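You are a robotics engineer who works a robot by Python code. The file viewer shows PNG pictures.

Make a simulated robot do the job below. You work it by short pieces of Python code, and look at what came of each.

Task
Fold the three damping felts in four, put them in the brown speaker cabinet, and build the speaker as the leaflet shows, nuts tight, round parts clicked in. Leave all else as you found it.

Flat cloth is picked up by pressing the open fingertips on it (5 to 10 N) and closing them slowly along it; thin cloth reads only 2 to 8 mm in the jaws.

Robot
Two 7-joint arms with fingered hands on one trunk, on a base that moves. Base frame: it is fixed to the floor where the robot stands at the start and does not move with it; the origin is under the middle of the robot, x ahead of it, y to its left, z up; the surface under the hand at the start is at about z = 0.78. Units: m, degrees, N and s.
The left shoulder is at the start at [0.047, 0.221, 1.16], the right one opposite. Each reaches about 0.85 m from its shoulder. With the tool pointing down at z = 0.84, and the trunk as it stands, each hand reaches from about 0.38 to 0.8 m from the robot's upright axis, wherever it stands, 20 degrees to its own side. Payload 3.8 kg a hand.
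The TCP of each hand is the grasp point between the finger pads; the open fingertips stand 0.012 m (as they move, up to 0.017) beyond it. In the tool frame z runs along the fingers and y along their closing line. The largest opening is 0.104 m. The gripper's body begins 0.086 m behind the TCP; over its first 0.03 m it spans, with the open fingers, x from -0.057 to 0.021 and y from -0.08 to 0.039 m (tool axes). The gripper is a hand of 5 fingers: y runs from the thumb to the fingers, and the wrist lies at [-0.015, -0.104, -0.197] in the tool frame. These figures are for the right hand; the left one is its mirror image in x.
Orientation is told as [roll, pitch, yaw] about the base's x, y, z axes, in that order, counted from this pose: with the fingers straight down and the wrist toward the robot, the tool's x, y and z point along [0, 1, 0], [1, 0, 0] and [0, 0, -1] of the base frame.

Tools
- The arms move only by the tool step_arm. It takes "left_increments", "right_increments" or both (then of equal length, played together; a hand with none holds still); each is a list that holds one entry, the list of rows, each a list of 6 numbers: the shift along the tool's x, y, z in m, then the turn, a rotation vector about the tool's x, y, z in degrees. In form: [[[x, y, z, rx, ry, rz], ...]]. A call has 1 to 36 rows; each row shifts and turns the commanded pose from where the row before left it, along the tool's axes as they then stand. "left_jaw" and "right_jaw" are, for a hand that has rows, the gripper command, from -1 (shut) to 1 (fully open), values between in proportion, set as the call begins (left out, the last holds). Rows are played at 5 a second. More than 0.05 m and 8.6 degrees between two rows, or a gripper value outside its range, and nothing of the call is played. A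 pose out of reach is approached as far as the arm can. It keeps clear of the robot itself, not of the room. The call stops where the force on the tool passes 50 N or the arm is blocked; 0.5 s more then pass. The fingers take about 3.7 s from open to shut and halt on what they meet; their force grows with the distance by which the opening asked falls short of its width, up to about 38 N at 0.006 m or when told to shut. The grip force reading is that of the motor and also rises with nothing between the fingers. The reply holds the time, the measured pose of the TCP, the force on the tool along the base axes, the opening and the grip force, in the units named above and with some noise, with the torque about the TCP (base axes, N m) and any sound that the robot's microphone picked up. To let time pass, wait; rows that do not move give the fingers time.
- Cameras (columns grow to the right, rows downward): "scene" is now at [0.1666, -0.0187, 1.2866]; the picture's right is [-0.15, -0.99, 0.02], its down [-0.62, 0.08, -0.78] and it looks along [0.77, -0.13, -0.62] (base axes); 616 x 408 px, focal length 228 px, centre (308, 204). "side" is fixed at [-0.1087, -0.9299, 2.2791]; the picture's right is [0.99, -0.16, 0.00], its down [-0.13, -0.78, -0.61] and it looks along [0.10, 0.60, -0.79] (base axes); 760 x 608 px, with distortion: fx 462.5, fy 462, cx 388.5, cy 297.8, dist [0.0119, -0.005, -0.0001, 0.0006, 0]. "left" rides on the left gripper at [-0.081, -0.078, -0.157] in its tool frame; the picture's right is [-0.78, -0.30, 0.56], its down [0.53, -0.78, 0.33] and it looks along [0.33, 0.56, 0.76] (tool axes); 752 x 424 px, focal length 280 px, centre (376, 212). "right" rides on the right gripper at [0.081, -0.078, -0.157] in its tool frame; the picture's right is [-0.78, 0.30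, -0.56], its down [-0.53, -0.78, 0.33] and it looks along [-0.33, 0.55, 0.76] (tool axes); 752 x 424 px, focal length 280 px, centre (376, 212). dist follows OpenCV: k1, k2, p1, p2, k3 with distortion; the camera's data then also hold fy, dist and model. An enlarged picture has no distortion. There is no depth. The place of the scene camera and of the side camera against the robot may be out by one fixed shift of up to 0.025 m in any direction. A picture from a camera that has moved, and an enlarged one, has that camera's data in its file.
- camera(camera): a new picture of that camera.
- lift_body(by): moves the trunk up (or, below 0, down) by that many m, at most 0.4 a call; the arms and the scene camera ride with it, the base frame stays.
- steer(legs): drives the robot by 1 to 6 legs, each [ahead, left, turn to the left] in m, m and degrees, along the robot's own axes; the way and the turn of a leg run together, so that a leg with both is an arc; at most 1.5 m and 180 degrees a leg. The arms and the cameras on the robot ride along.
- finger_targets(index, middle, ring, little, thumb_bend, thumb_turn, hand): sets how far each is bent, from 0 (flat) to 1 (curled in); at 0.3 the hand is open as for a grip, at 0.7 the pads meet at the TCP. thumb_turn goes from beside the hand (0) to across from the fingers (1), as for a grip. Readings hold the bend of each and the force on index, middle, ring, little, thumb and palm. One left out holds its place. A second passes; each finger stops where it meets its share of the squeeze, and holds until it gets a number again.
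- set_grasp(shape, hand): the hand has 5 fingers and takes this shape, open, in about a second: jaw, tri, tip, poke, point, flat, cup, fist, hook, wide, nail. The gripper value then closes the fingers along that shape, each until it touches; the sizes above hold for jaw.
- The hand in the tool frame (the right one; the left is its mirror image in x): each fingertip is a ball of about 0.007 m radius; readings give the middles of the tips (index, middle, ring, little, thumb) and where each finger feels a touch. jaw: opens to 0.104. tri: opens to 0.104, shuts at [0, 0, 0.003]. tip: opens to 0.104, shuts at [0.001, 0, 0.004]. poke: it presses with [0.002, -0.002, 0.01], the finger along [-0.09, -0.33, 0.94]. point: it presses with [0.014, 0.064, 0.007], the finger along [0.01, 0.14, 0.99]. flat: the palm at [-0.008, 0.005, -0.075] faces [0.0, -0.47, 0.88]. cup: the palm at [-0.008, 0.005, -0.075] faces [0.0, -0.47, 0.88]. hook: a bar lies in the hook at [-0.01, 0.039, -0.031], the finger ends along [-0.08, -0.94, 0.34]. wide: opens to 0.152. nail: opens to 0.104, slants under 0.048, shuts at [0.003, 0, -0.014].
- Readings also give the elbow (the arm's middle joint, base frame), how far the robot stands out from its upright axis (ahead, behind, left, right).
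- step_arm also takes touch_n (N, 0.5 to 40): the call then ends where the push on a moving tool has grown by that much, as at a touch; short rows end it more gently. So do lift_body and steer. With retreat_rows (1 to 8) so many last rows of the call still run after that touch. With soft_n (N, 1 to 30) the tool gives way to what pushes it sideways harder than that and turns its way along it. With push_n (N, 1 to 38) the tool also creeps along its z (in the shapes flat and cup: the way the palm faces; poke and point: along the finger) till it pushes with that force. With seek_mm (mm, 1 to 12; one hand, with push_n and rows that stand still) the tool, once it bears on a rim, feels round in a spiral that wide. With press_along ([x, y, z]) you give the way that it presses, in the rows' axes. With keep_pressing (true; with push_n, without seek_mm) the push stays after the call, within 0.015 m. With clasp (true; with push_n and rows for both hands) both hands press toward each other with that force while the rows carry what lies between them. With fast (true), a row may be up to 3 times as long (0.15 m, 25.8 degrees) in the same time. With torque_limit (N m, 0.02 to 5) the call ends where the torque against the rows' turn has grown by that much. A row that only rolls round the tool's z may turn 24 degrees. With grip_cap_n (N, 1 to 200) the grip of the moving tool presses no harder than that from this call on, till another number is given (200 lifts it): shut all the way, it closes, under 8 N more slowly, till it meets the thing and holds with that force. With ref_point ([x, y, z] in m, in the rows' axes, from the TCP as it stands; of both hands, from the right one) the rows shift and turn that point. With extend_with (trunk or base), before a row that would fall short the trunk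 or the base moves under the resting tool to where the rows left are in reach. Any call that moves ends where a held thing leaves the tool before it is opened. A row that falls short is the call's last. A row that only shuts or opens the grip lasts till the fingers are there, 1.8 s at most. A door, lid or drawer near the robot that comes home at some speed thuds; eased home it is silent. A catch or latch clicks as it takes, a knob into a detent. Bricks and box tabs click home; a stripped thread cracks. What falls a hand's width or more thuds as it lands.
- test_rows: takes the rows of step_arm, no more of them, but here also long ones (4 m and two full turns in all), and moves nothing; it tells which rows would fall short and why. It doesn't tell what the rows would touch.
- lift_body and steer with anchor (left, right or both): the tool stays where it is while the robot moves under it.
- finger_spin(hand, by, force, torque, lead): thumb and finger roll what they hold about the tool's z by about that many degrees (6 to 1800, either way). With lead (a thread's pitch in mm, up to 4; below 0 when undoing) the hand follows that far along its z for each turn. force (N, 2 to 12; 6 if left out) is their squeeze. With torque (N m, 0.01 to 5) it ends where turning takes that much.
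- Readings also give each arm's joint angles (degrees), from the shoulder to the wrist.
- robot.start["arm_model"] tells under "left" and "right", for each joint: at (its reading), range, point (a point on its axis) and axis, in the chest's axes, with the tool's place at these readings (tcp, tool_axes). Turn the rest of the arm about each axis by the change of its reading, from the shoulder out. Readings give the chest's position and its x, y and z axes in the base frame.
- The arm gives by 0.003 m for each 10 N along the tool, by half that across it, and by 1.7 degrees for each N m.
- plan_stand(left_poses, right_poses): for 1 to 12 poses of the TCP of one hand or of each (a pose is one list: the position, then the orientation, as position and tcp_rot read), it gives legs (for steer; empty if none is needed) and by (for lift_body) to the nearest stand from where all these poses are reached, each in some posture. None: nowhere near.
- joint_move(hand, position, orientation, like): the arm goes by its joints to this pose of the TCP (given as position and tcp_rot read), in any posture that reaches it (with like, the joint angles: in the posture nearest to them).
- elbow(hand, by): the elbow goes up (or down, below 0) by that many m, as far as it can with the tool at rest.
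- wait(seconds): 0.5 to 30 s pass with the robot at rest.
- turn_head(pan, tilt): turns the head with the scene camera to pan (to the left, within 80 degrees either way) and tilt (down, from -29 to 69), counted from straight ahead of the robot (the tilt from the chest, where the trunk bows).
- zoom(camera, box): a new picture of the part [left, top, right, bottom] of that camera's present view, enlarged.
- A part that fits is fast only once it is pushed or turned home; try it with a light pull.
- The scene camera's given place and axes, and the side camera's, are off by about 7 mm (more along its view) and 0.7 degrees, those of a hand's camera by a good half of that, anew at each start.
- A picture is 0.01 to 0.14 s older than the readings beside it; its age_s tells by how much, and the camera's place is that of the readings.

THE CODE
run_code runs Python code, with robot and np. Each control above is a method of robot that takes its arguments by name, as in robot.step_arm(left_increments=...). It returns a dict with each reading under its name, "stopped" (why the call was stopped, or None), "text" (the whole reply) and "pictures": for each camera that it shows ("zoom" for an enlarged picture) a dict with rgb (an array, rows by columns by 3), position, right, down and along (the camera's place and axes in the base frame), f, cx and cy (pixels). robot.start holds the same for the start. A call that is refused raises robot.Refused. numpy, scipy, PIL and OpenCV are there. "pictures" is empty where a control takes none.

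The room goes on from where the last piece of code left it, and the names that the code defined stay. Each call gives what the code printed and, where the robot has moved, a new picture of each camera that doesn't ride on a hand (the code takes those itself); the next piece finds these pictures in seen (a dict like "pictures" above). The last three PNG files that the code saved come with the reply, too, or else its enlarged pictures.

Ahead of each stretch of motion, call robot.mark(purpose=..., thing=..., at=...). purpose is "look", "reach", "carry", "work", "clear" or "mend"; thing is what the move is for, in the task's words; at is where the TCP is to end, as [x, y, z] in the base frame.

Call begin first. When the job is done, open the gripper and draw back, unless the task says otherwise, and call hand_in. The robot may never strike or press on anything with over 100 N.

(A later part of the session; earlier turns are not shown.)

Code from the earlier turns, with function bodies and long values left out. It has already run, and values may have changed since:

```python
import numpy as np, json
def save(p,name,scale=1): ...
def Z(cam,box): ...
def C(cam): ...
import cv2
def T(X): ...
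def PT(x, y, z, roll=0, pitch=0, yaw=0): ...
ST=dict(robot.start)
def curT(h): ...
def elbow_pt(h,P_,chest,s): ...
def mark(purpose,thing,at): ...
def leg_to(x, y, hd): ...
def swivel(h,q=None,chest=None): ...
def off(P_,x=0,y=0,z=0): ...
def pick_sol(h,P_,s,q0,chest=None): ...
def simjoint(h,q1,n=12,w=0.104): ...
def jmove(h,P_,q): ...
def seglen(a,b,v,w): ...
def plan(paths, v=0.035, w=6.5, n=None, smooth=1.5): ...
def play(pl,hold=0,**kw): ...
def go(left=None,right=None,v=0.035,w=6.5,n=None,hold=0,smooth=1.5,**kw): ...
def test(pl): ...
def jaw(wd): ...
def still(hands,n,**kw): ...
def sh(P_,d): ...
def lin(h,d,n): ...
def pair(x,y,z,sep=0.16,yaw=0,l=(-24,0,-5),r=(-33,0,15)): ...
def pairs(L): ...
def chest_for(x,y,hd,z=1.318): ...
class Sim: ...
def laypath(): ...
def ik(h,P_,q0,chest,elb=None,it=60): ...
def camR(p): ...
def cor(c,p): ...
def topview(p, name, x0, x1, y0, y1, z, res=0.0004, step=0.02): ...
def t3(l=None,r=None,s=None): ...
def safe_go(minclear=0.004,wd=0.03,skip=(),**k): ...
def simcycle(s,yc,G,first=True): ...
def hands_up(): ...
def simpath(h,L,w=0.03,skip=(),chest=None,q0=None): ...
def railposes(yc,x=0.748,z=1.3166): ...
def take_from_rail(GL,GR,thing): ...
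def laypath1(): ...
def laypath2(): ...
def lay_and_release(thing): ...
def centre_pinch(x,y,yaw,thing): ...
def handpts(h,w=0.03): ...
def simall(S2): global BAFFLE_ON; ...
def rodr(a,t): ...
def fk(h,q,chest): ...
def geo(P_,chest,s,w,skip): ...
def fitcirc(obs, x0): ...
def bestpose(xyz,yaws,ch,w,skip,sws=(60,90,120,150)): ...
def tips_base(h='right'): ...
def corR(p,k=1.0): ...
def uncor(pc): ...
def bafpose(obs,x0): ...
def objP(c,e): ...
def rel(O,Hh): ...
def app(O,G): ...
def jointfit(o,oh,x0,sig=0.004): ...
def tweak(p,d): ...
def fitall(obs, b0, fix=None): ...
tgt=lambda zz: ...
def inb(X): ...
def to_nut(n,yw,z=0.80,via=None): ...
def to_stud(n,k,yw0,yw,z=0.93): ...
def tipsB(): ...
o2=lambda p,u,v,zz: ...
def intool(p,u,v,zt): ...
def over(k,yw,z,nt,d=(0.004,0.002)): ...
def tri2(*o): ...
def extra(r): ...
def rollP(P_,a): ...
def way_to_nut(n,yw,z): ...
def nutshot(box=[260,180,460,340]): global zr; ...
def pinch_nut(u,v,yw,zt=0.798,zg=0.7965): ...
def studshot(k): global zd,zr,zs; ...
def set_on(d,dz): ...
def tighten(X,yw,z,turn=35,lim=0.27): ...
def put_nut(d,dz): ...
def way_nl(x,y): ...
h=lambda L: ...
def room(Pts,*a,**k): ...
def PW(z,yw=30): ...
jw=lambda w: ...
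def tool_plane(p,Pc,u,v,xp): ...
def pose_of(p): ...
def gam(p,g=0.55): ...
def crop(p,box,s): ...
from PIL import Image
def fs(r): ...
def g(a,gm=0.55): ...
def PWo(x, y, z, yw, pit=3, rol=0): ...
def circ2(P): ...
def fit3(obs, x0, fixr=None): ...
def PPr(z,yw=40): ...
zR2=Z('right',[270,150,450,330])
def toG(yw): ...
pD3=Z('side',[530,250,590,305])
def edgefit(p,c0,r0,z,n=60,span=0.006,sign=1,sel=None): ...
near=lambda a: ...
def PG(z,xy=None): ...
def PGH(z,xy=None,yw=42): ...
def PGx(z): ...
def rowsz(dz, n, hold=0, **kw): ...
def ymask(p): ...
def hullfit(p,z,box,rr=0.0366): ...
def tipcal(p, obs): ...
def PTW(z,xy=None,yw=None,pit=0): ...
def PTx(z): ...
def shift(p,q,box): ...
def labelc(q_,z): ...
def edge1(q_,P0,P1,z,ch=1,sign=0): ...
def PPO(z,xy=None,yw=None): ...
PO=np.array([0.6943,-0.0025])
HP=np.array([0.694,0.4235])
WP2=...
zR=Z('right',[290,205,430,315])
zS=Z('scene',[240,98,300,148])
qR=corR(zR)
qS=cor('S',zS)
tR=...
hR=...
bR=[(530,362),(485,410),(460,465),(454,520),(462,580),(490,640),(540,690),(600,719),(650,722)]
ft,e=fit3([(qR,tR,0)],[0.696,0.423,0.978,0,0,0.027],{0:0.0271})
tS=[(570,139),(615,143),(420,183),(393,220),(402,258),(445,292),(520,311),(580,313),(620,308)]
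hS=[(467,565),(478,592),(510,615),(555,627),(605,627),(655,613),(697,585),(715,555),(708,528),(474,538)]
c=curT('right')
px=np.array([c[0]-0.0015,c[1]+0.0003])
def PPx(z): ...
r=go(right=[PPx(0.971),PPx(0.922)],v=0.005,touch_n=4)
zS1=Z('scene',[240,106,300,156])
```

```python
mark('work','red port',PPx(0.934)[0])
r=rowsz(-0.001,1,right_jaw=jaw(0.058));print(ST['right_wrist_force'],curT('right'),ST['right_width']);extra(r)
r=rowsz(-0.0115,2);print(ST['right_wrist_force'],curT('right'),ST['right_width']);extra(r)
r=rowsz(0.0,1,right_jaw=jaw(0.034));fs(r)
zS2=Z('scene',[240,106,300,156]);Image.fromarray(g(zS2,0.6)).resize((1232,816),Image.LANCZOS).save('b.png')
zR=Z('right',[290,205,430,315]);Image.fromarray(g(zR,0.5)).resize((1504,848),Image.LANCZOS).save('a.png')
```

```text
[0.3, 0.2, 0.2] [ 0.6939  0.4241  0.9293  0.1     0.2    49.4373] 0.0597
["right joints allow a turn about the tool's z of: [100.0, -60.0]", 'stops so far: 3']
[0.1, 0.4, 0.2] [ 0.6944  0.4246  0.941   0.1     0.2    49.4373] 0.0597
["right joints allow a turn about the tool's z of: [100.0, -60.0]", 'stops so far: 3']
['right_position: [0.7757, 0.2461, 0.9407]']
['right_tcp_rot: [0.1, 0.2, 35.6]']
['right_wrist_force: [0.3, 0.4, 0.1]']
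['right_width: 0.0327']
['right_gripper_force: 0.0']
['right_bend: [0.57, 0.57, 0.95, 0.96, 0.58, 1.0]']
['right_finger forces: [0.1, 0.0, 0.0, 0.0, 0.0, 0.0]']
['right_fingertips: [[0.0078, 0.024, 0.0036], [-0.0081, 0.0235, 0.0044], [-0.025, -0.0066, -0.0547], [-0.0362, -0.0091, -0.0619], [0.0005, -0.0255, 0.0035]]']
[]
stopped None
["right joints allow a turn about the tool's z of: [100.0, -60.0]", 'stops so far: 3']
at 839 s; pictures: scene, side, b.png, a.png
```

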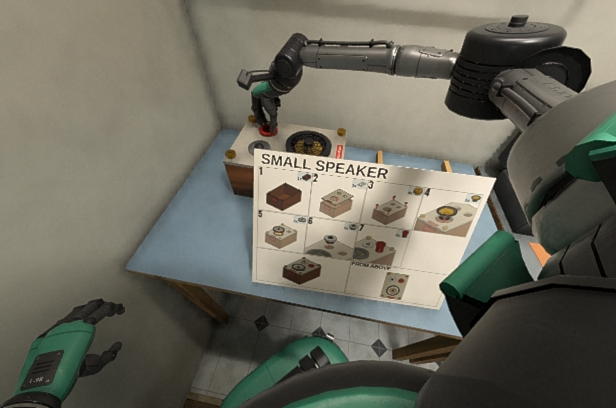

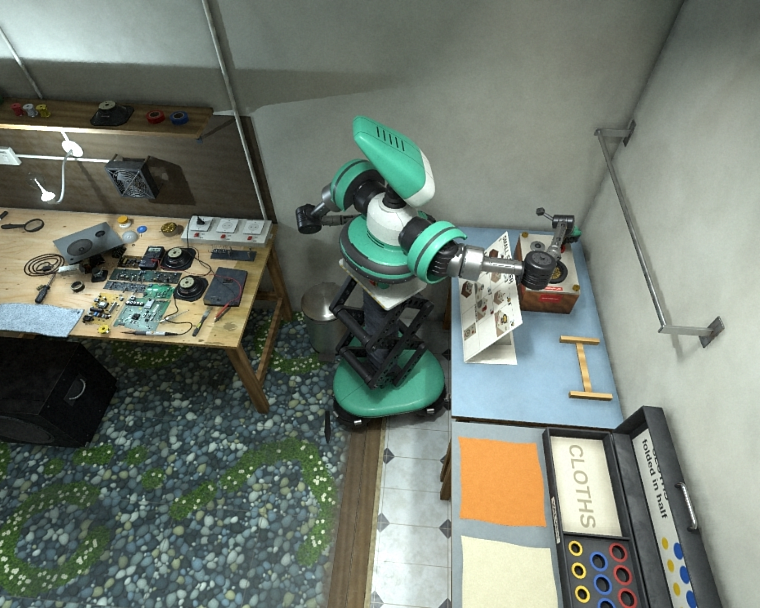

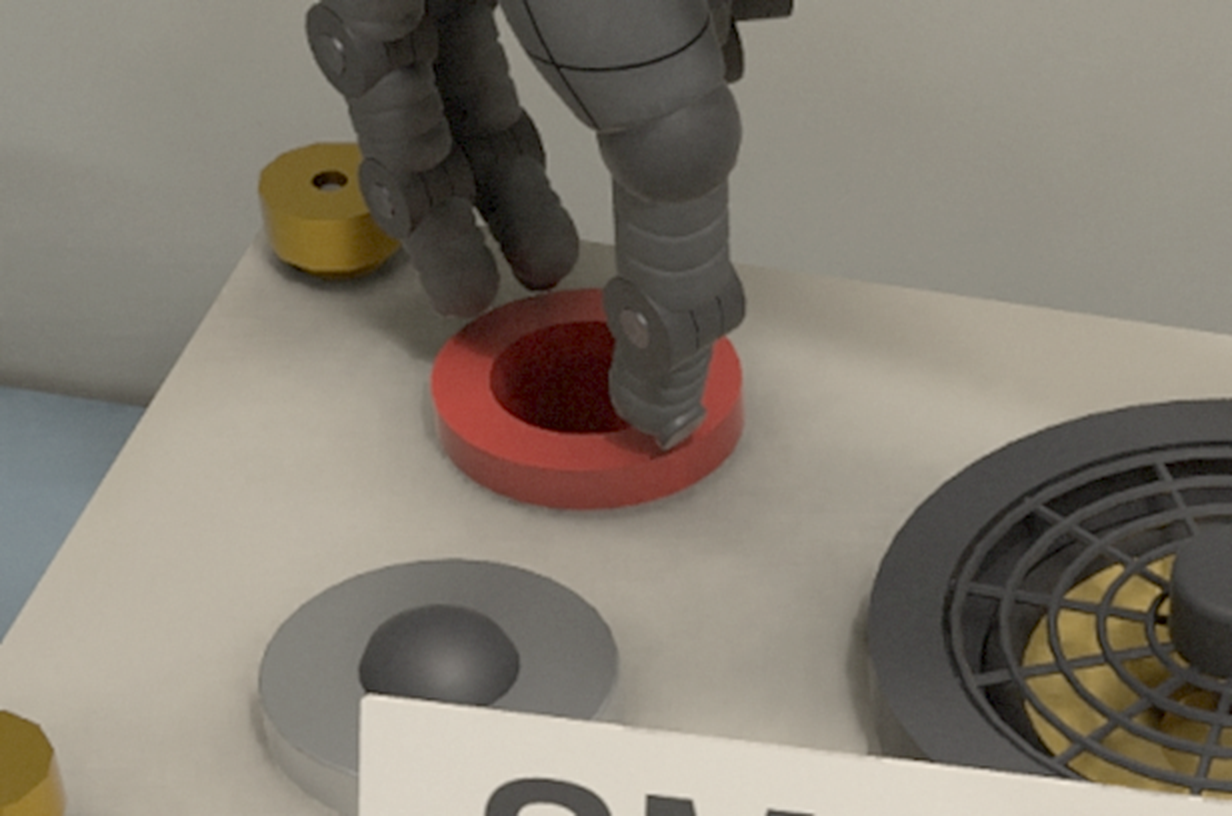

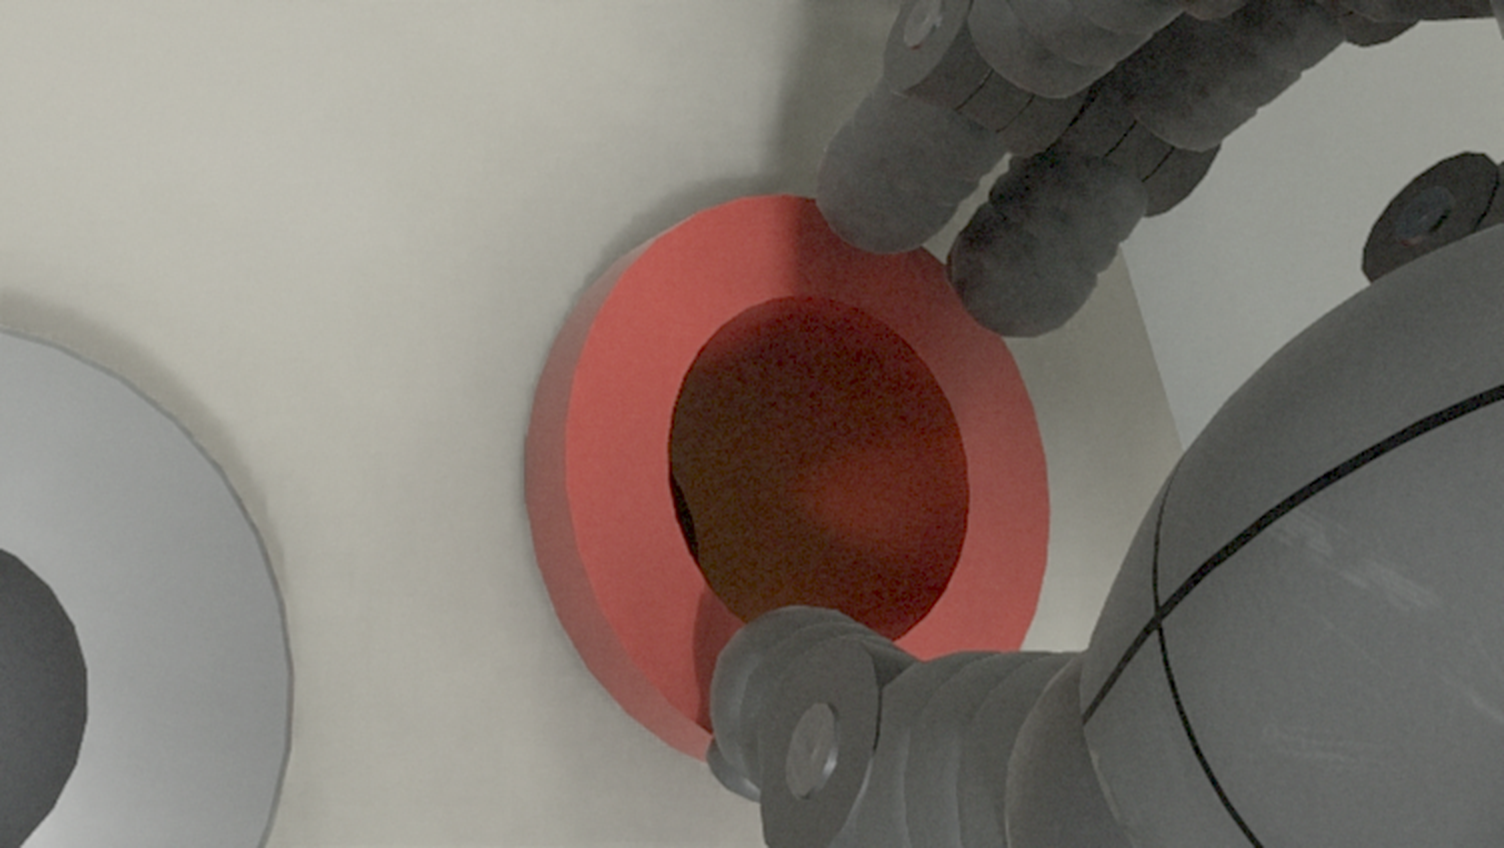

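```python
heard=lambda r:[l for l in r['text'].split('\n') if l.startswith('heard')]
pics=[zS2]
for F,n in((18,6),(28,4),(37,5)):
    r=still(['right'],n,push_n=F);print(F,ST['right_wrist_force'],curT('right'),heard(r),r['stopped'],ST['right_finger forces'],ST['right_fingertips'][0],ST['right_fingertips'][4])
    pics.append(Z('scene',[240,106,300,156]))
    if heard(r) or r['stopped']: break
fs(r)
Image.fromarray(np.vstack([g(p,0.6)[60:300,110:430] for p in pics])).resize((640,480*len(pics)),Image.LANCZOS).save('b.png')
```

```text
18 [-0.4, -0.9, 18.0] [ 0.6945  0.4252  0.9365  0.2    -0.8    49.3373] [] None [8.8, 3.3, 0.0, 0.1, 5.9, 0.0] [0.0092, 0.0224, 0.0041] [0.0005, -0.0255, 0.0035]
28 [0.6, -1.7, 25.9] [ 0.6953  0.4256  0.9342  0.     -0.9    49.3373] ['heard: snap'] None [0.2, 13.5, 0.0, 0.0, 12.4, 0.1] [0.0093, 0.0278, 0.0041] [0.0007, -0.0256, 0.0029]
['right_position: [0.7769, 0.247, 0.9342]']
['right_tcp_rot: [0.0, -0.9, 35.5]']
['right_wrist_force: [0.6, -1.7, 25.9]']
['right_width: 0.0372']
['right_gripper_force: 8.9']
['right_bend: [0.55, 0.59, 0.95, 0.96, 0.55, 1.0]']
['right_finger forces: [0.2, 13.5, 0.0, 0.0, 12.4, 0.1]']
['right_fingertips: [[0.0093, 0.0278, 0.0041], [-0.0091, 0.0229, 0.002], [-0.025, -0.0066, -0.0547], [-0.0366, -0.0089, -0.0627], [0.0007, -0.0256, 0.0029]]']
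['right_touch: [-, [-0.0113, 0.0207, 0.0108], -, -, [0.0001, -0.0264, 0.0107]]']
stopped None
["right joints allow a turn about the tool's z of: [100.0, -60.0]", 'heard: snap', 'stops so far: 3']
at 842 s; pictures: scene, side, b.png
```

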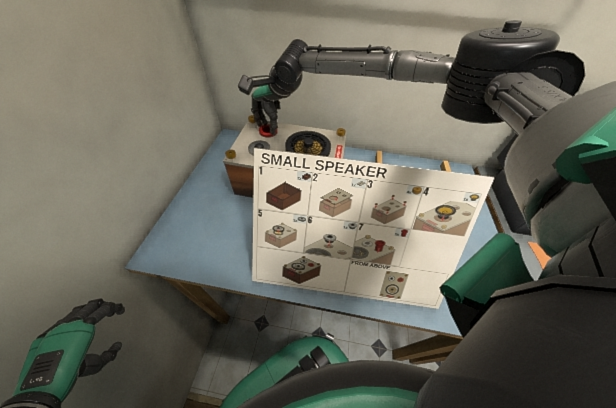

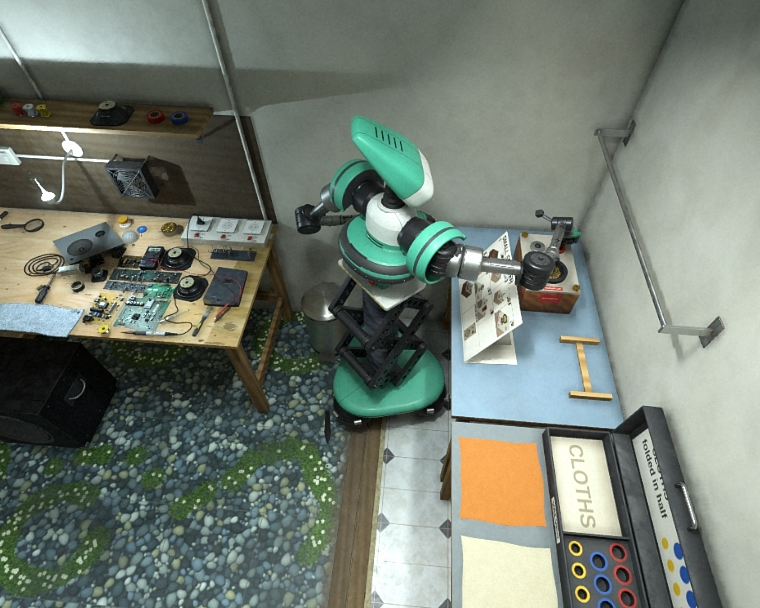

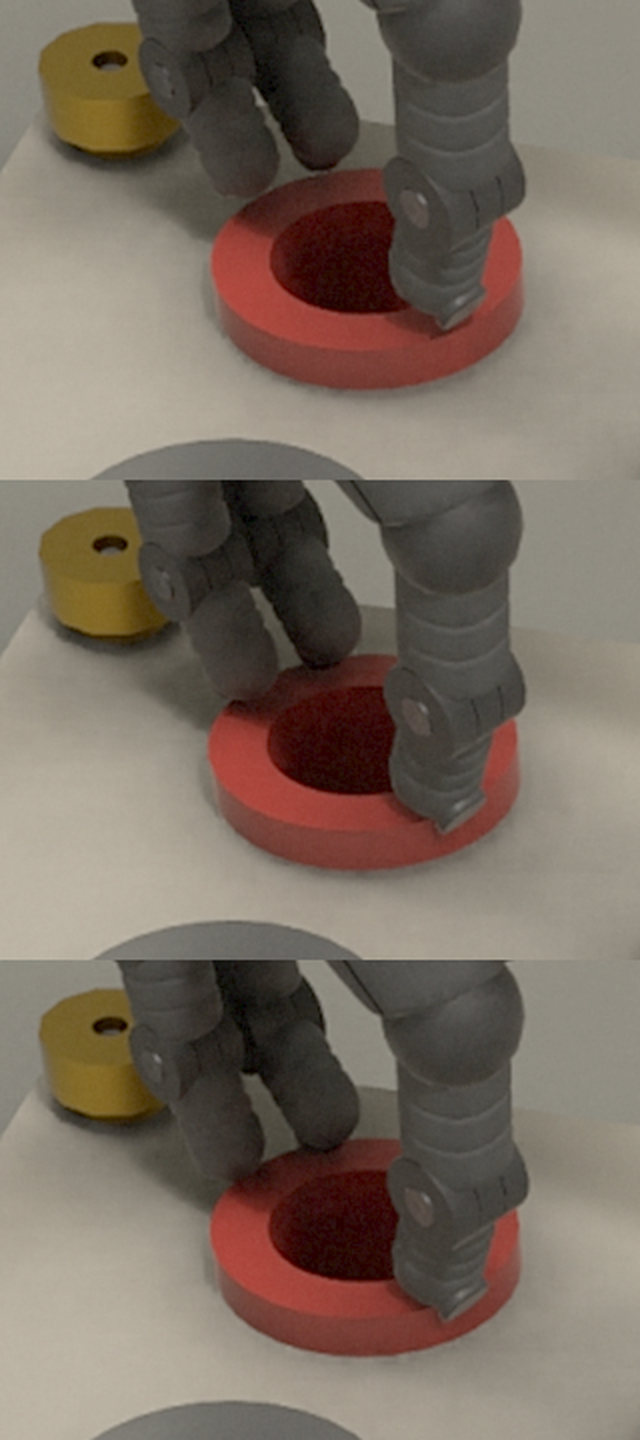

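```python
mark('work','red port',PPx(0.9285)[0])
r=rowsz(-0.019,3);print(ST['right_wrist_force'],curT('right'));extra(r)
r=rowsz(0.0,1,right_jaw=jaw(0.061));print(ST['right_width'],curT('right'))
dz=curT('right')[2]-0.9278
r=rowsz(dz,2);print(ST['right_wrist_force'],curT('right'))
r=rowsz(0.0,1,right_jaw=jaw(0.035),grip_cap_n=12);fs(r)
pa=Z('scene',[240,106,300,156])
r=rowsz(-0.006,4,touch_n=4);fs(r);print(curT('right'))
pb=Z('scene',[240,106,300,156])
Image.fromarray(np.vstack([g(p,0.6)[60:300,110:430] for p in (pa,pb)])).resize((960,1440),Image.LANCZOS).save('b.png')
```

```text
[0.5, 1.3, -0.4] [ 0.694   0.4239  0.9357  0.      0.     49.8373]
["right joints allow a turn about the tool's z of: [100.0, -60.0]", 'stops so far: 3']
0.0612 [ 0.6941  0.4236  0.936   0.      0.     49.7373]
[0.1, 0.1, 2.0] [ 0.6947  0.4242  0.9284 -0.1     0.     49.7373]
['right_position: [0.7754, 0.2451, 0.9281]']
['right_tcp_rot: [0.0, 0.0, 36.0]']
['right_wrist_force: [-0.2, 0.0, 2.5]']
['right_width: 0.0467']
['right_gripper_force: 12.4']
['right_bend: [0.52, 0.52, 0.98, 0.99, 0.52, 1.0]']
['right_finger forces: [6.6, 5.5, 0.0, 0.1, 11.5, 0.1]']
['right_fingertips: [[0.0088, 0.0312, 0.0044], [-0.0096, 0.0316, 0.0023], [-0.0259, -0.0076, -0.0593], [-0.0363, -0.0076, -0.0657], [-0.0013, -0.0307, 0.0027]]']
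['right_touch: [[0.0092, 0.0287, 0.0055], [-0.0073, 0.0259, 0.0037], -, -, [0.0009, -0.0257, 0.0042]]']
stopped None
["right joints allow a turn about the tool's z of: [100.0, -60.0]", 'stops so far: 3']
['right_position: [0.7759, 0.2453, 0.9294]']
['right_tcp_rot: [0.0, 0.1, 36.0]']
['right_wrist_force: [0.8, 0.6, -1.2]']
['right_width: 0.0452']
['right_gripper_force: 11.6']
['right_bend: [0.52, 0.52, 1.0, 1.0, 0.54, 1.0]']
['right_finger forces: [5.4, 5.2, 0.0, 0.1, 9.5, 0.0]']
['right_fingertips: [[0.0092, 0.0297, 0.0046], [-0.0089, 0.0297, 0.0038], [-0.0248, -0.0035, -0.0657], [-0.0361, -0.006, -0.0714], [0.0, -0.0316, 0.0034]]']
['right_touch: [[0.0076, 0.0268, 0.0047], [-0.0072, 0.0261, 0.0047], -, -, [0.0013, -0.0262, 0.0054]]']
stopped stopped in row 4 (right hand): the force on the tool changed by as much as was asked; the commanded pose now lies on the row's line, as far along as the tool got
["right joints allow a turn about the tool's z of: [100.0, -60.0]", 'stops so far: 3', "stopped in row 4 (right hand): the force on the tool changed by as much as was asked; the commanded pose now lies on the row's line, as far along as the tool got"]
[ 0.6947  0.4238  0.9294  0.      0.1    49.8373]
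at 847 s; pictures: scene, side, b.png
```

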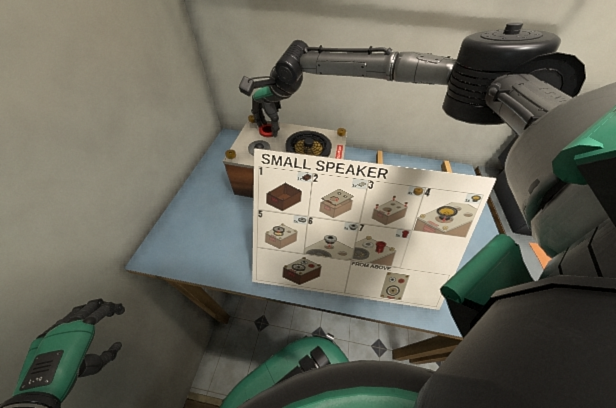

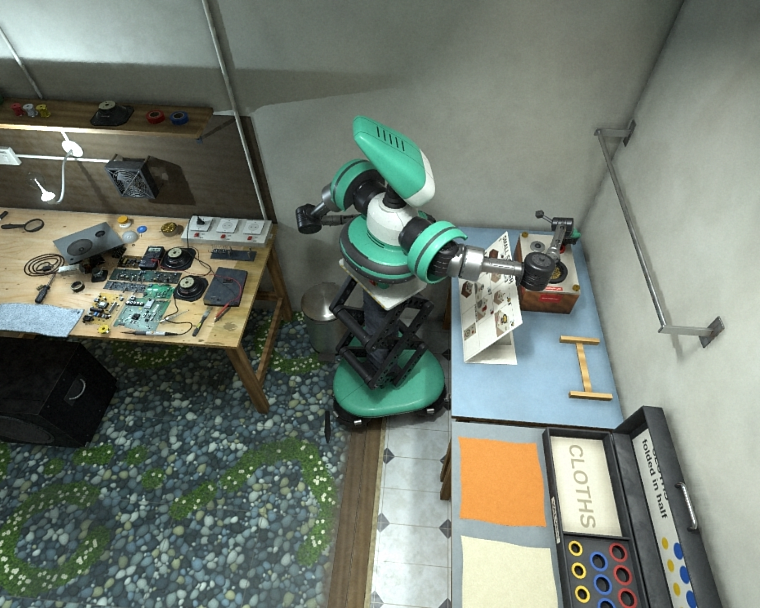

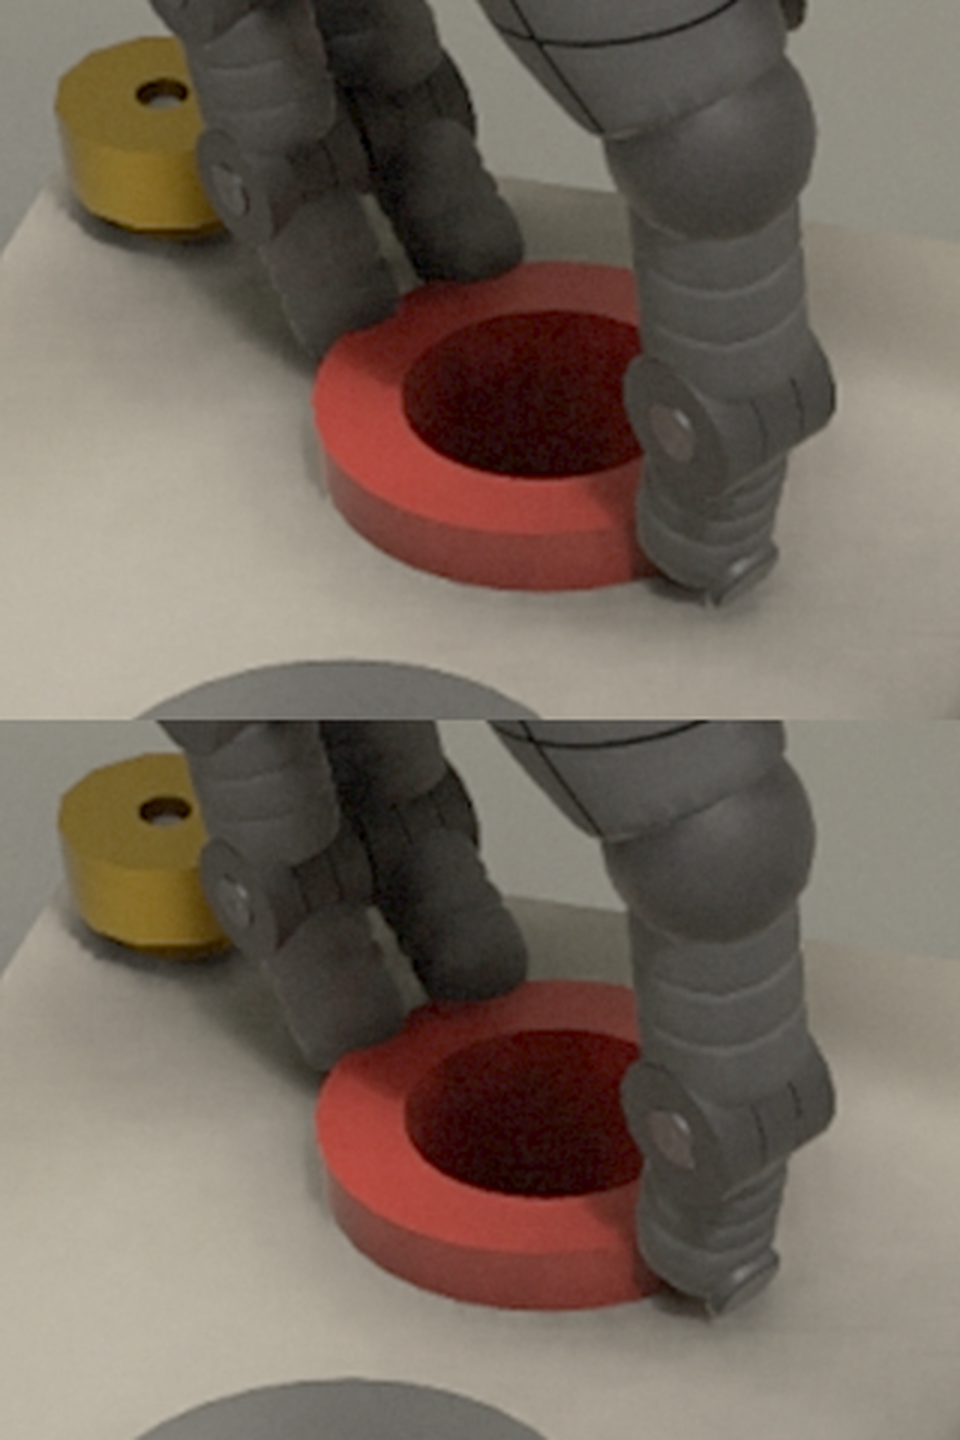

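```python
c=curT('right')
WE=[PT(c[0],c[1],0.955,0,0,50),PT(0.685,0.36,1.0,0,0,47),PT(0.66,0.06,1.01,0,0,35)]
mark('clear','red port',WE[-1][0])
r=rowsz(0.0,1,right_jaw=jaw(0.062));extra(r)
r=safe_go(right=WE,wd=0.104,v=[0.018,0.03,0.035],minclear=0.015,skip=('cab',),right_jaw=1.0,smooth=2);fs(r)
print(curT('right'),curT('left'))
zc2=Z('side',[510,225,590,315]);Image.fromarray(g(zc2,0.7)).resize((1520,1216),Image.LANCZOS).save('d.png')
zs2=Z('scene',[218,105,352,170]);Image.fromarray(g(zs2,0.7)).resize((1540,1020),Image.LANCZOS).save('b.png')
zt=Z('side',[440,210,640,430]);save(zt,'a.png',1.5)
```

```text
["right joints allow a turn about the tool's z of: [100.0, -60.0]", 'stops so far: 3']
['right_position: [0.6546, -0.1001, 1.0093]']
['right_tcp_rot: [0.0, 0.1, 21.3]']
['right_wrist_force: [0.1, 0.4, 0.3]']
['right_width: 0.0961']
['right_gripper_force: 0.0']
['right_bend: [0.31, 0.3, 0.95, 0.96, 0.34, 0.97]']
['right_finger forces: [0.0, 0.0, 0.0, 0.0, 0.0, 0.0]']
['right_fingertips: [[0.0083, 0.0592, 0.0028], [-0.0088, 0.0587, 0.0031], [-0.0257, -0.0069, -0.055], [-0.0365, -0.0078, -0.0616], [0.0003, -0.0603, 0.001]]']
[]
stopped None
["right joints allow a turn about the tool's z of: [110.0, -170.0]", 'stops so far: 3']
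[ 0.6595  0.0594  1.0093 -0.      0.1    35.1373] [  0.1683   0.573    0.8147   0.1    -24.1     22.4373]
at 854 s; pictures: scene, side, d.png, b.png, a.png
```

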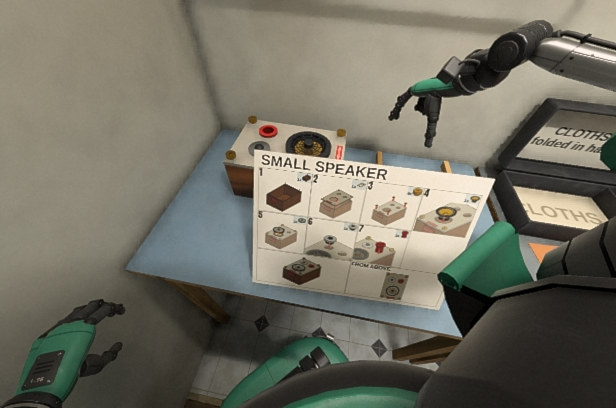

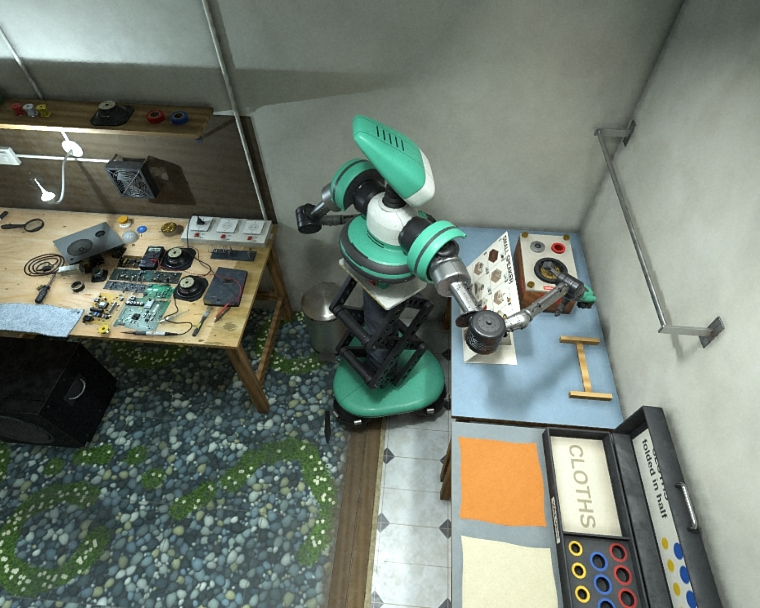

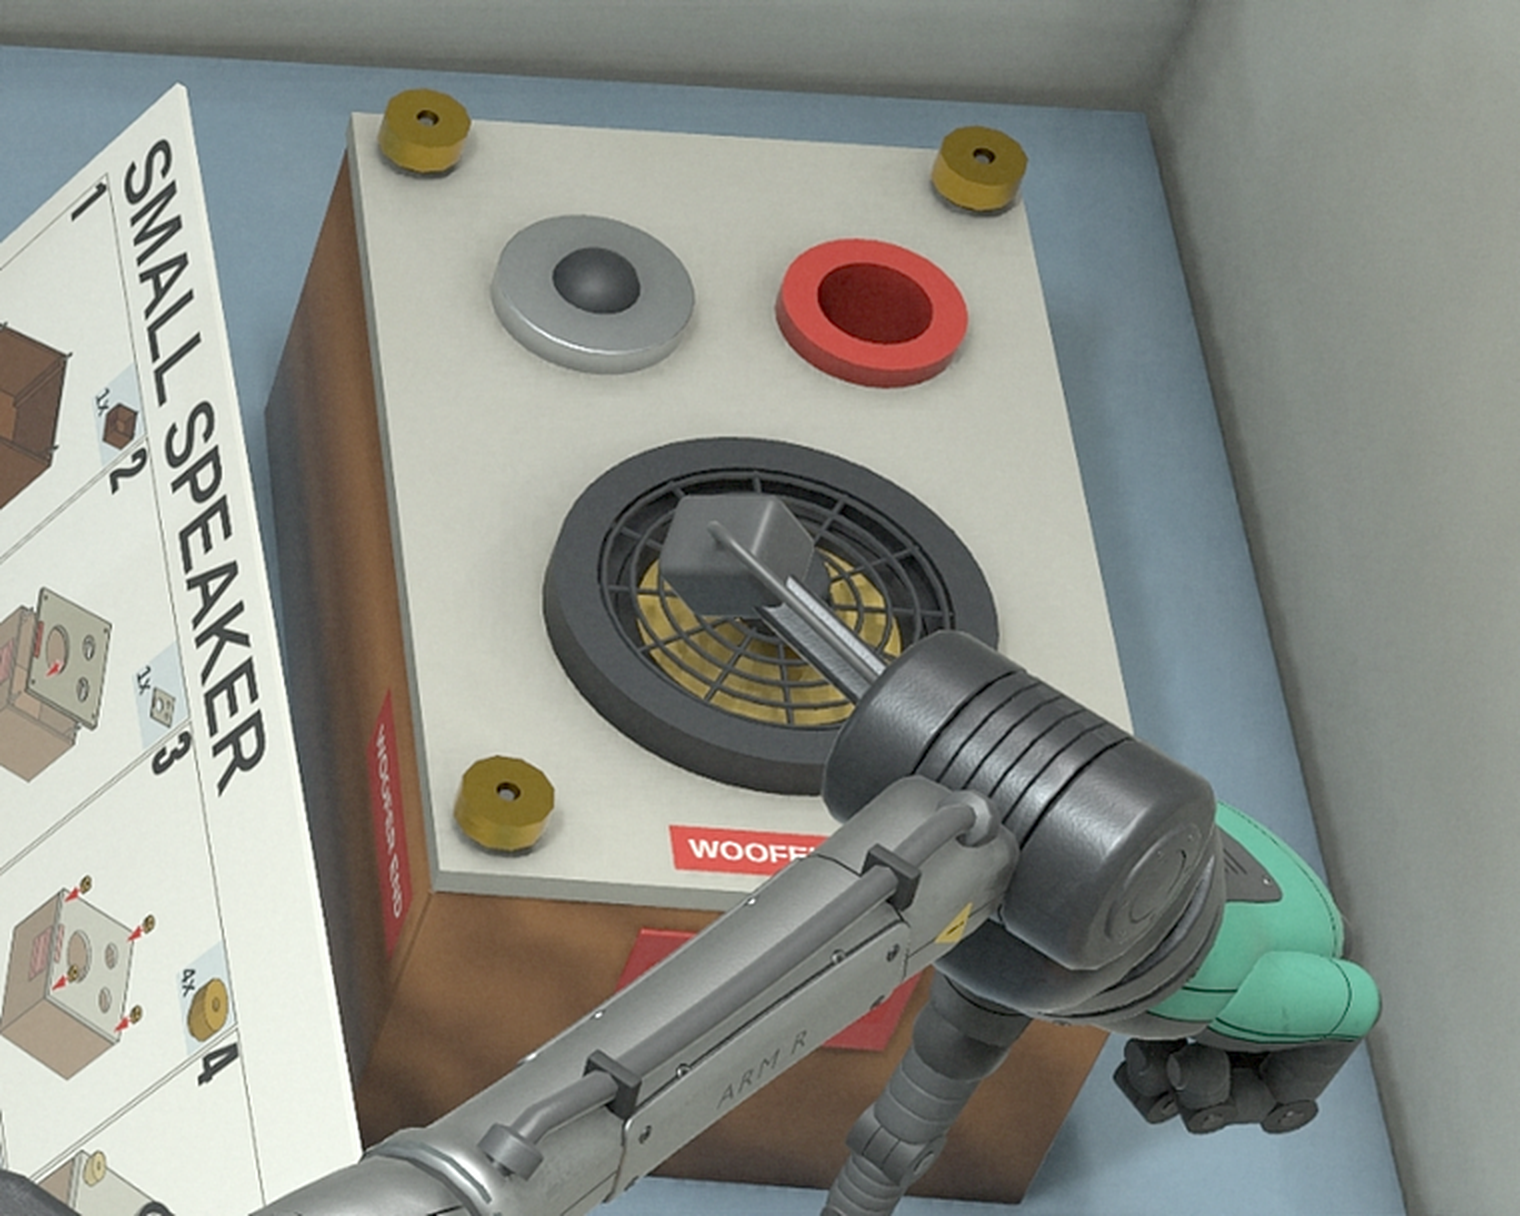

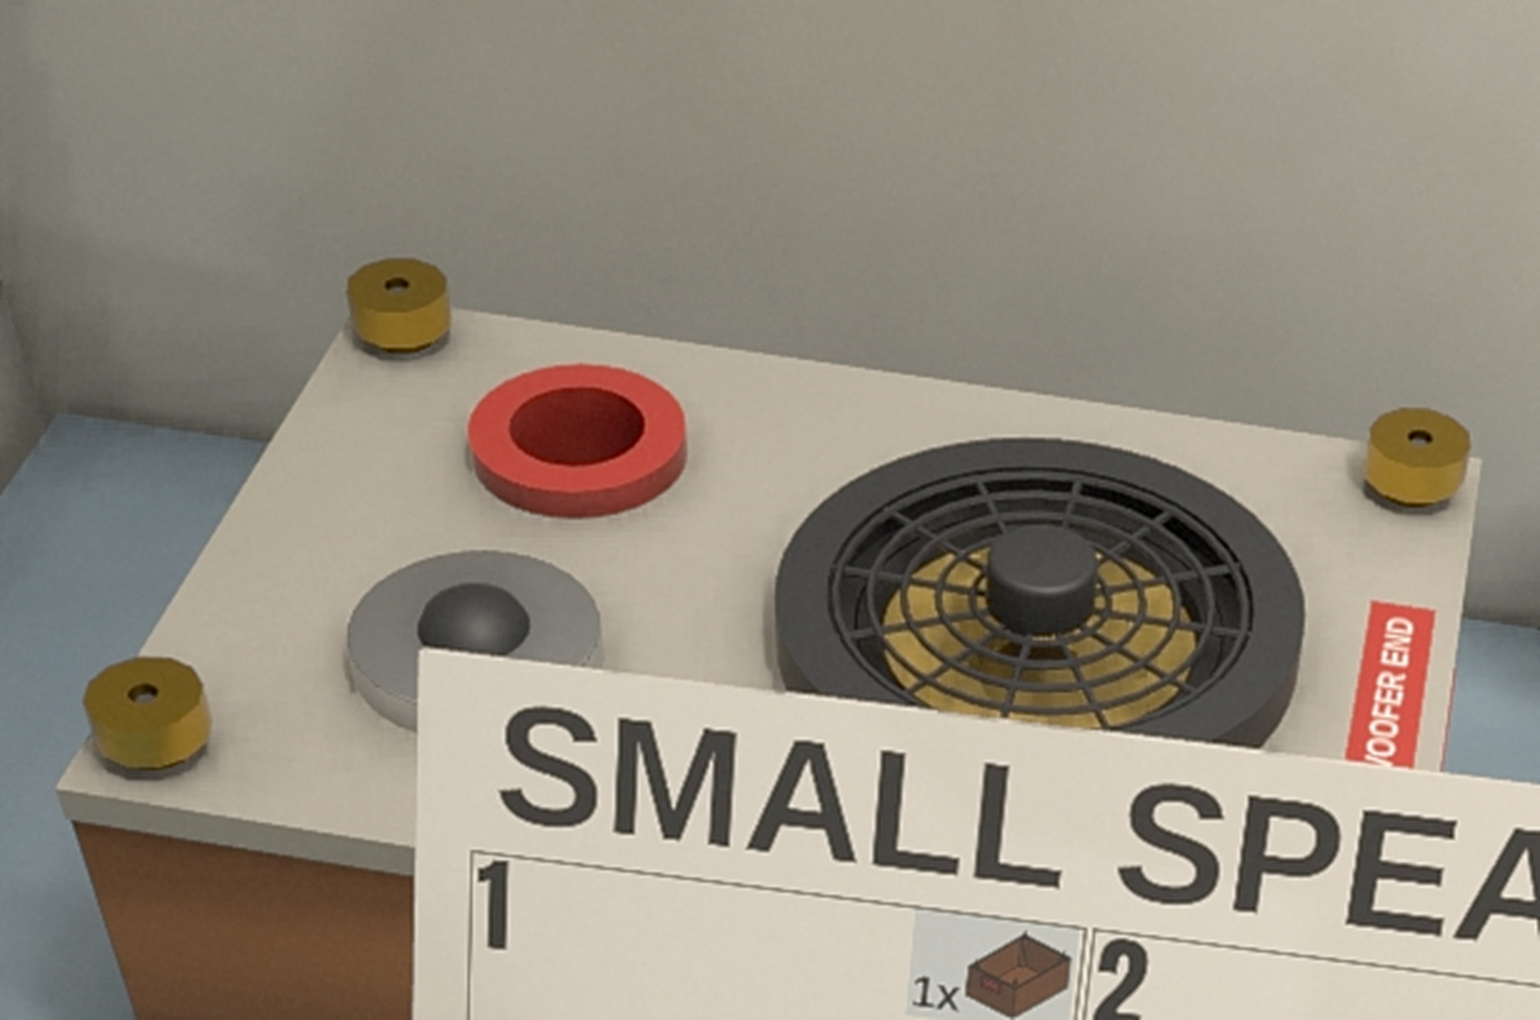

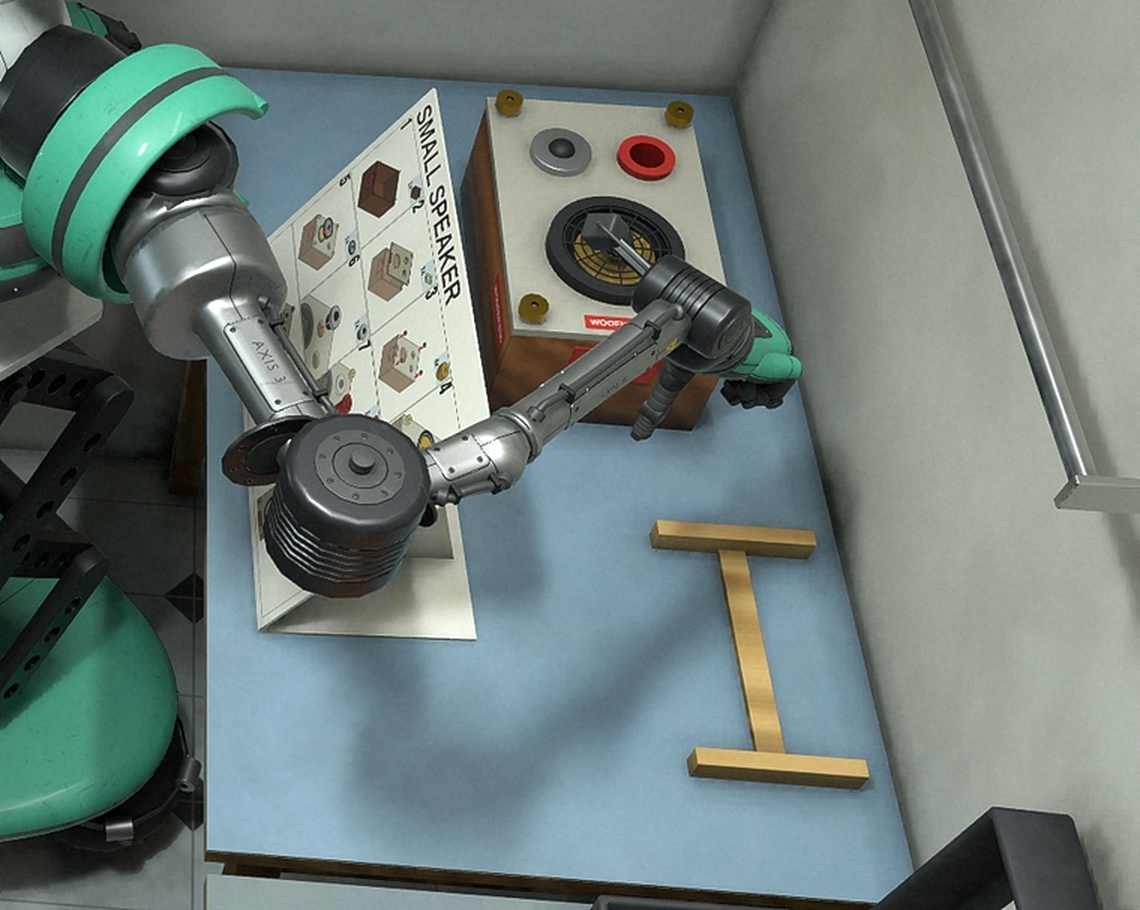

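```python
s0=robot.start['pictures']['side']['rgb'].astype(np.float32);s1=C('side')['rgb'].astype(np.float32)
d=np.abs(cv2.GaussianBlur(s0,(0,0),1)-cv2.GaussianBlur(s1,(0,0),1)*s0.mean()/s1.mean()).max(2)
Image.fromarray(np.vstack([np.hstack([s0,s1]),np.hstack([np.repeat(np.clip(d*4,0,255)[...,None],3,2),np.zeros_like(s0)])]).astype(np.uint8)).save('a.png')
ims=[g(zR2,0.6)[150:424,200:400],g(pD3,0.6)[150:424,270:470]]
Image.fromarray(np.hstack(ims)).resize((1600,1096),Image.LANCZOS).save('b.png')
```

```text
at 856 s; pictures: a.png, b.png
```

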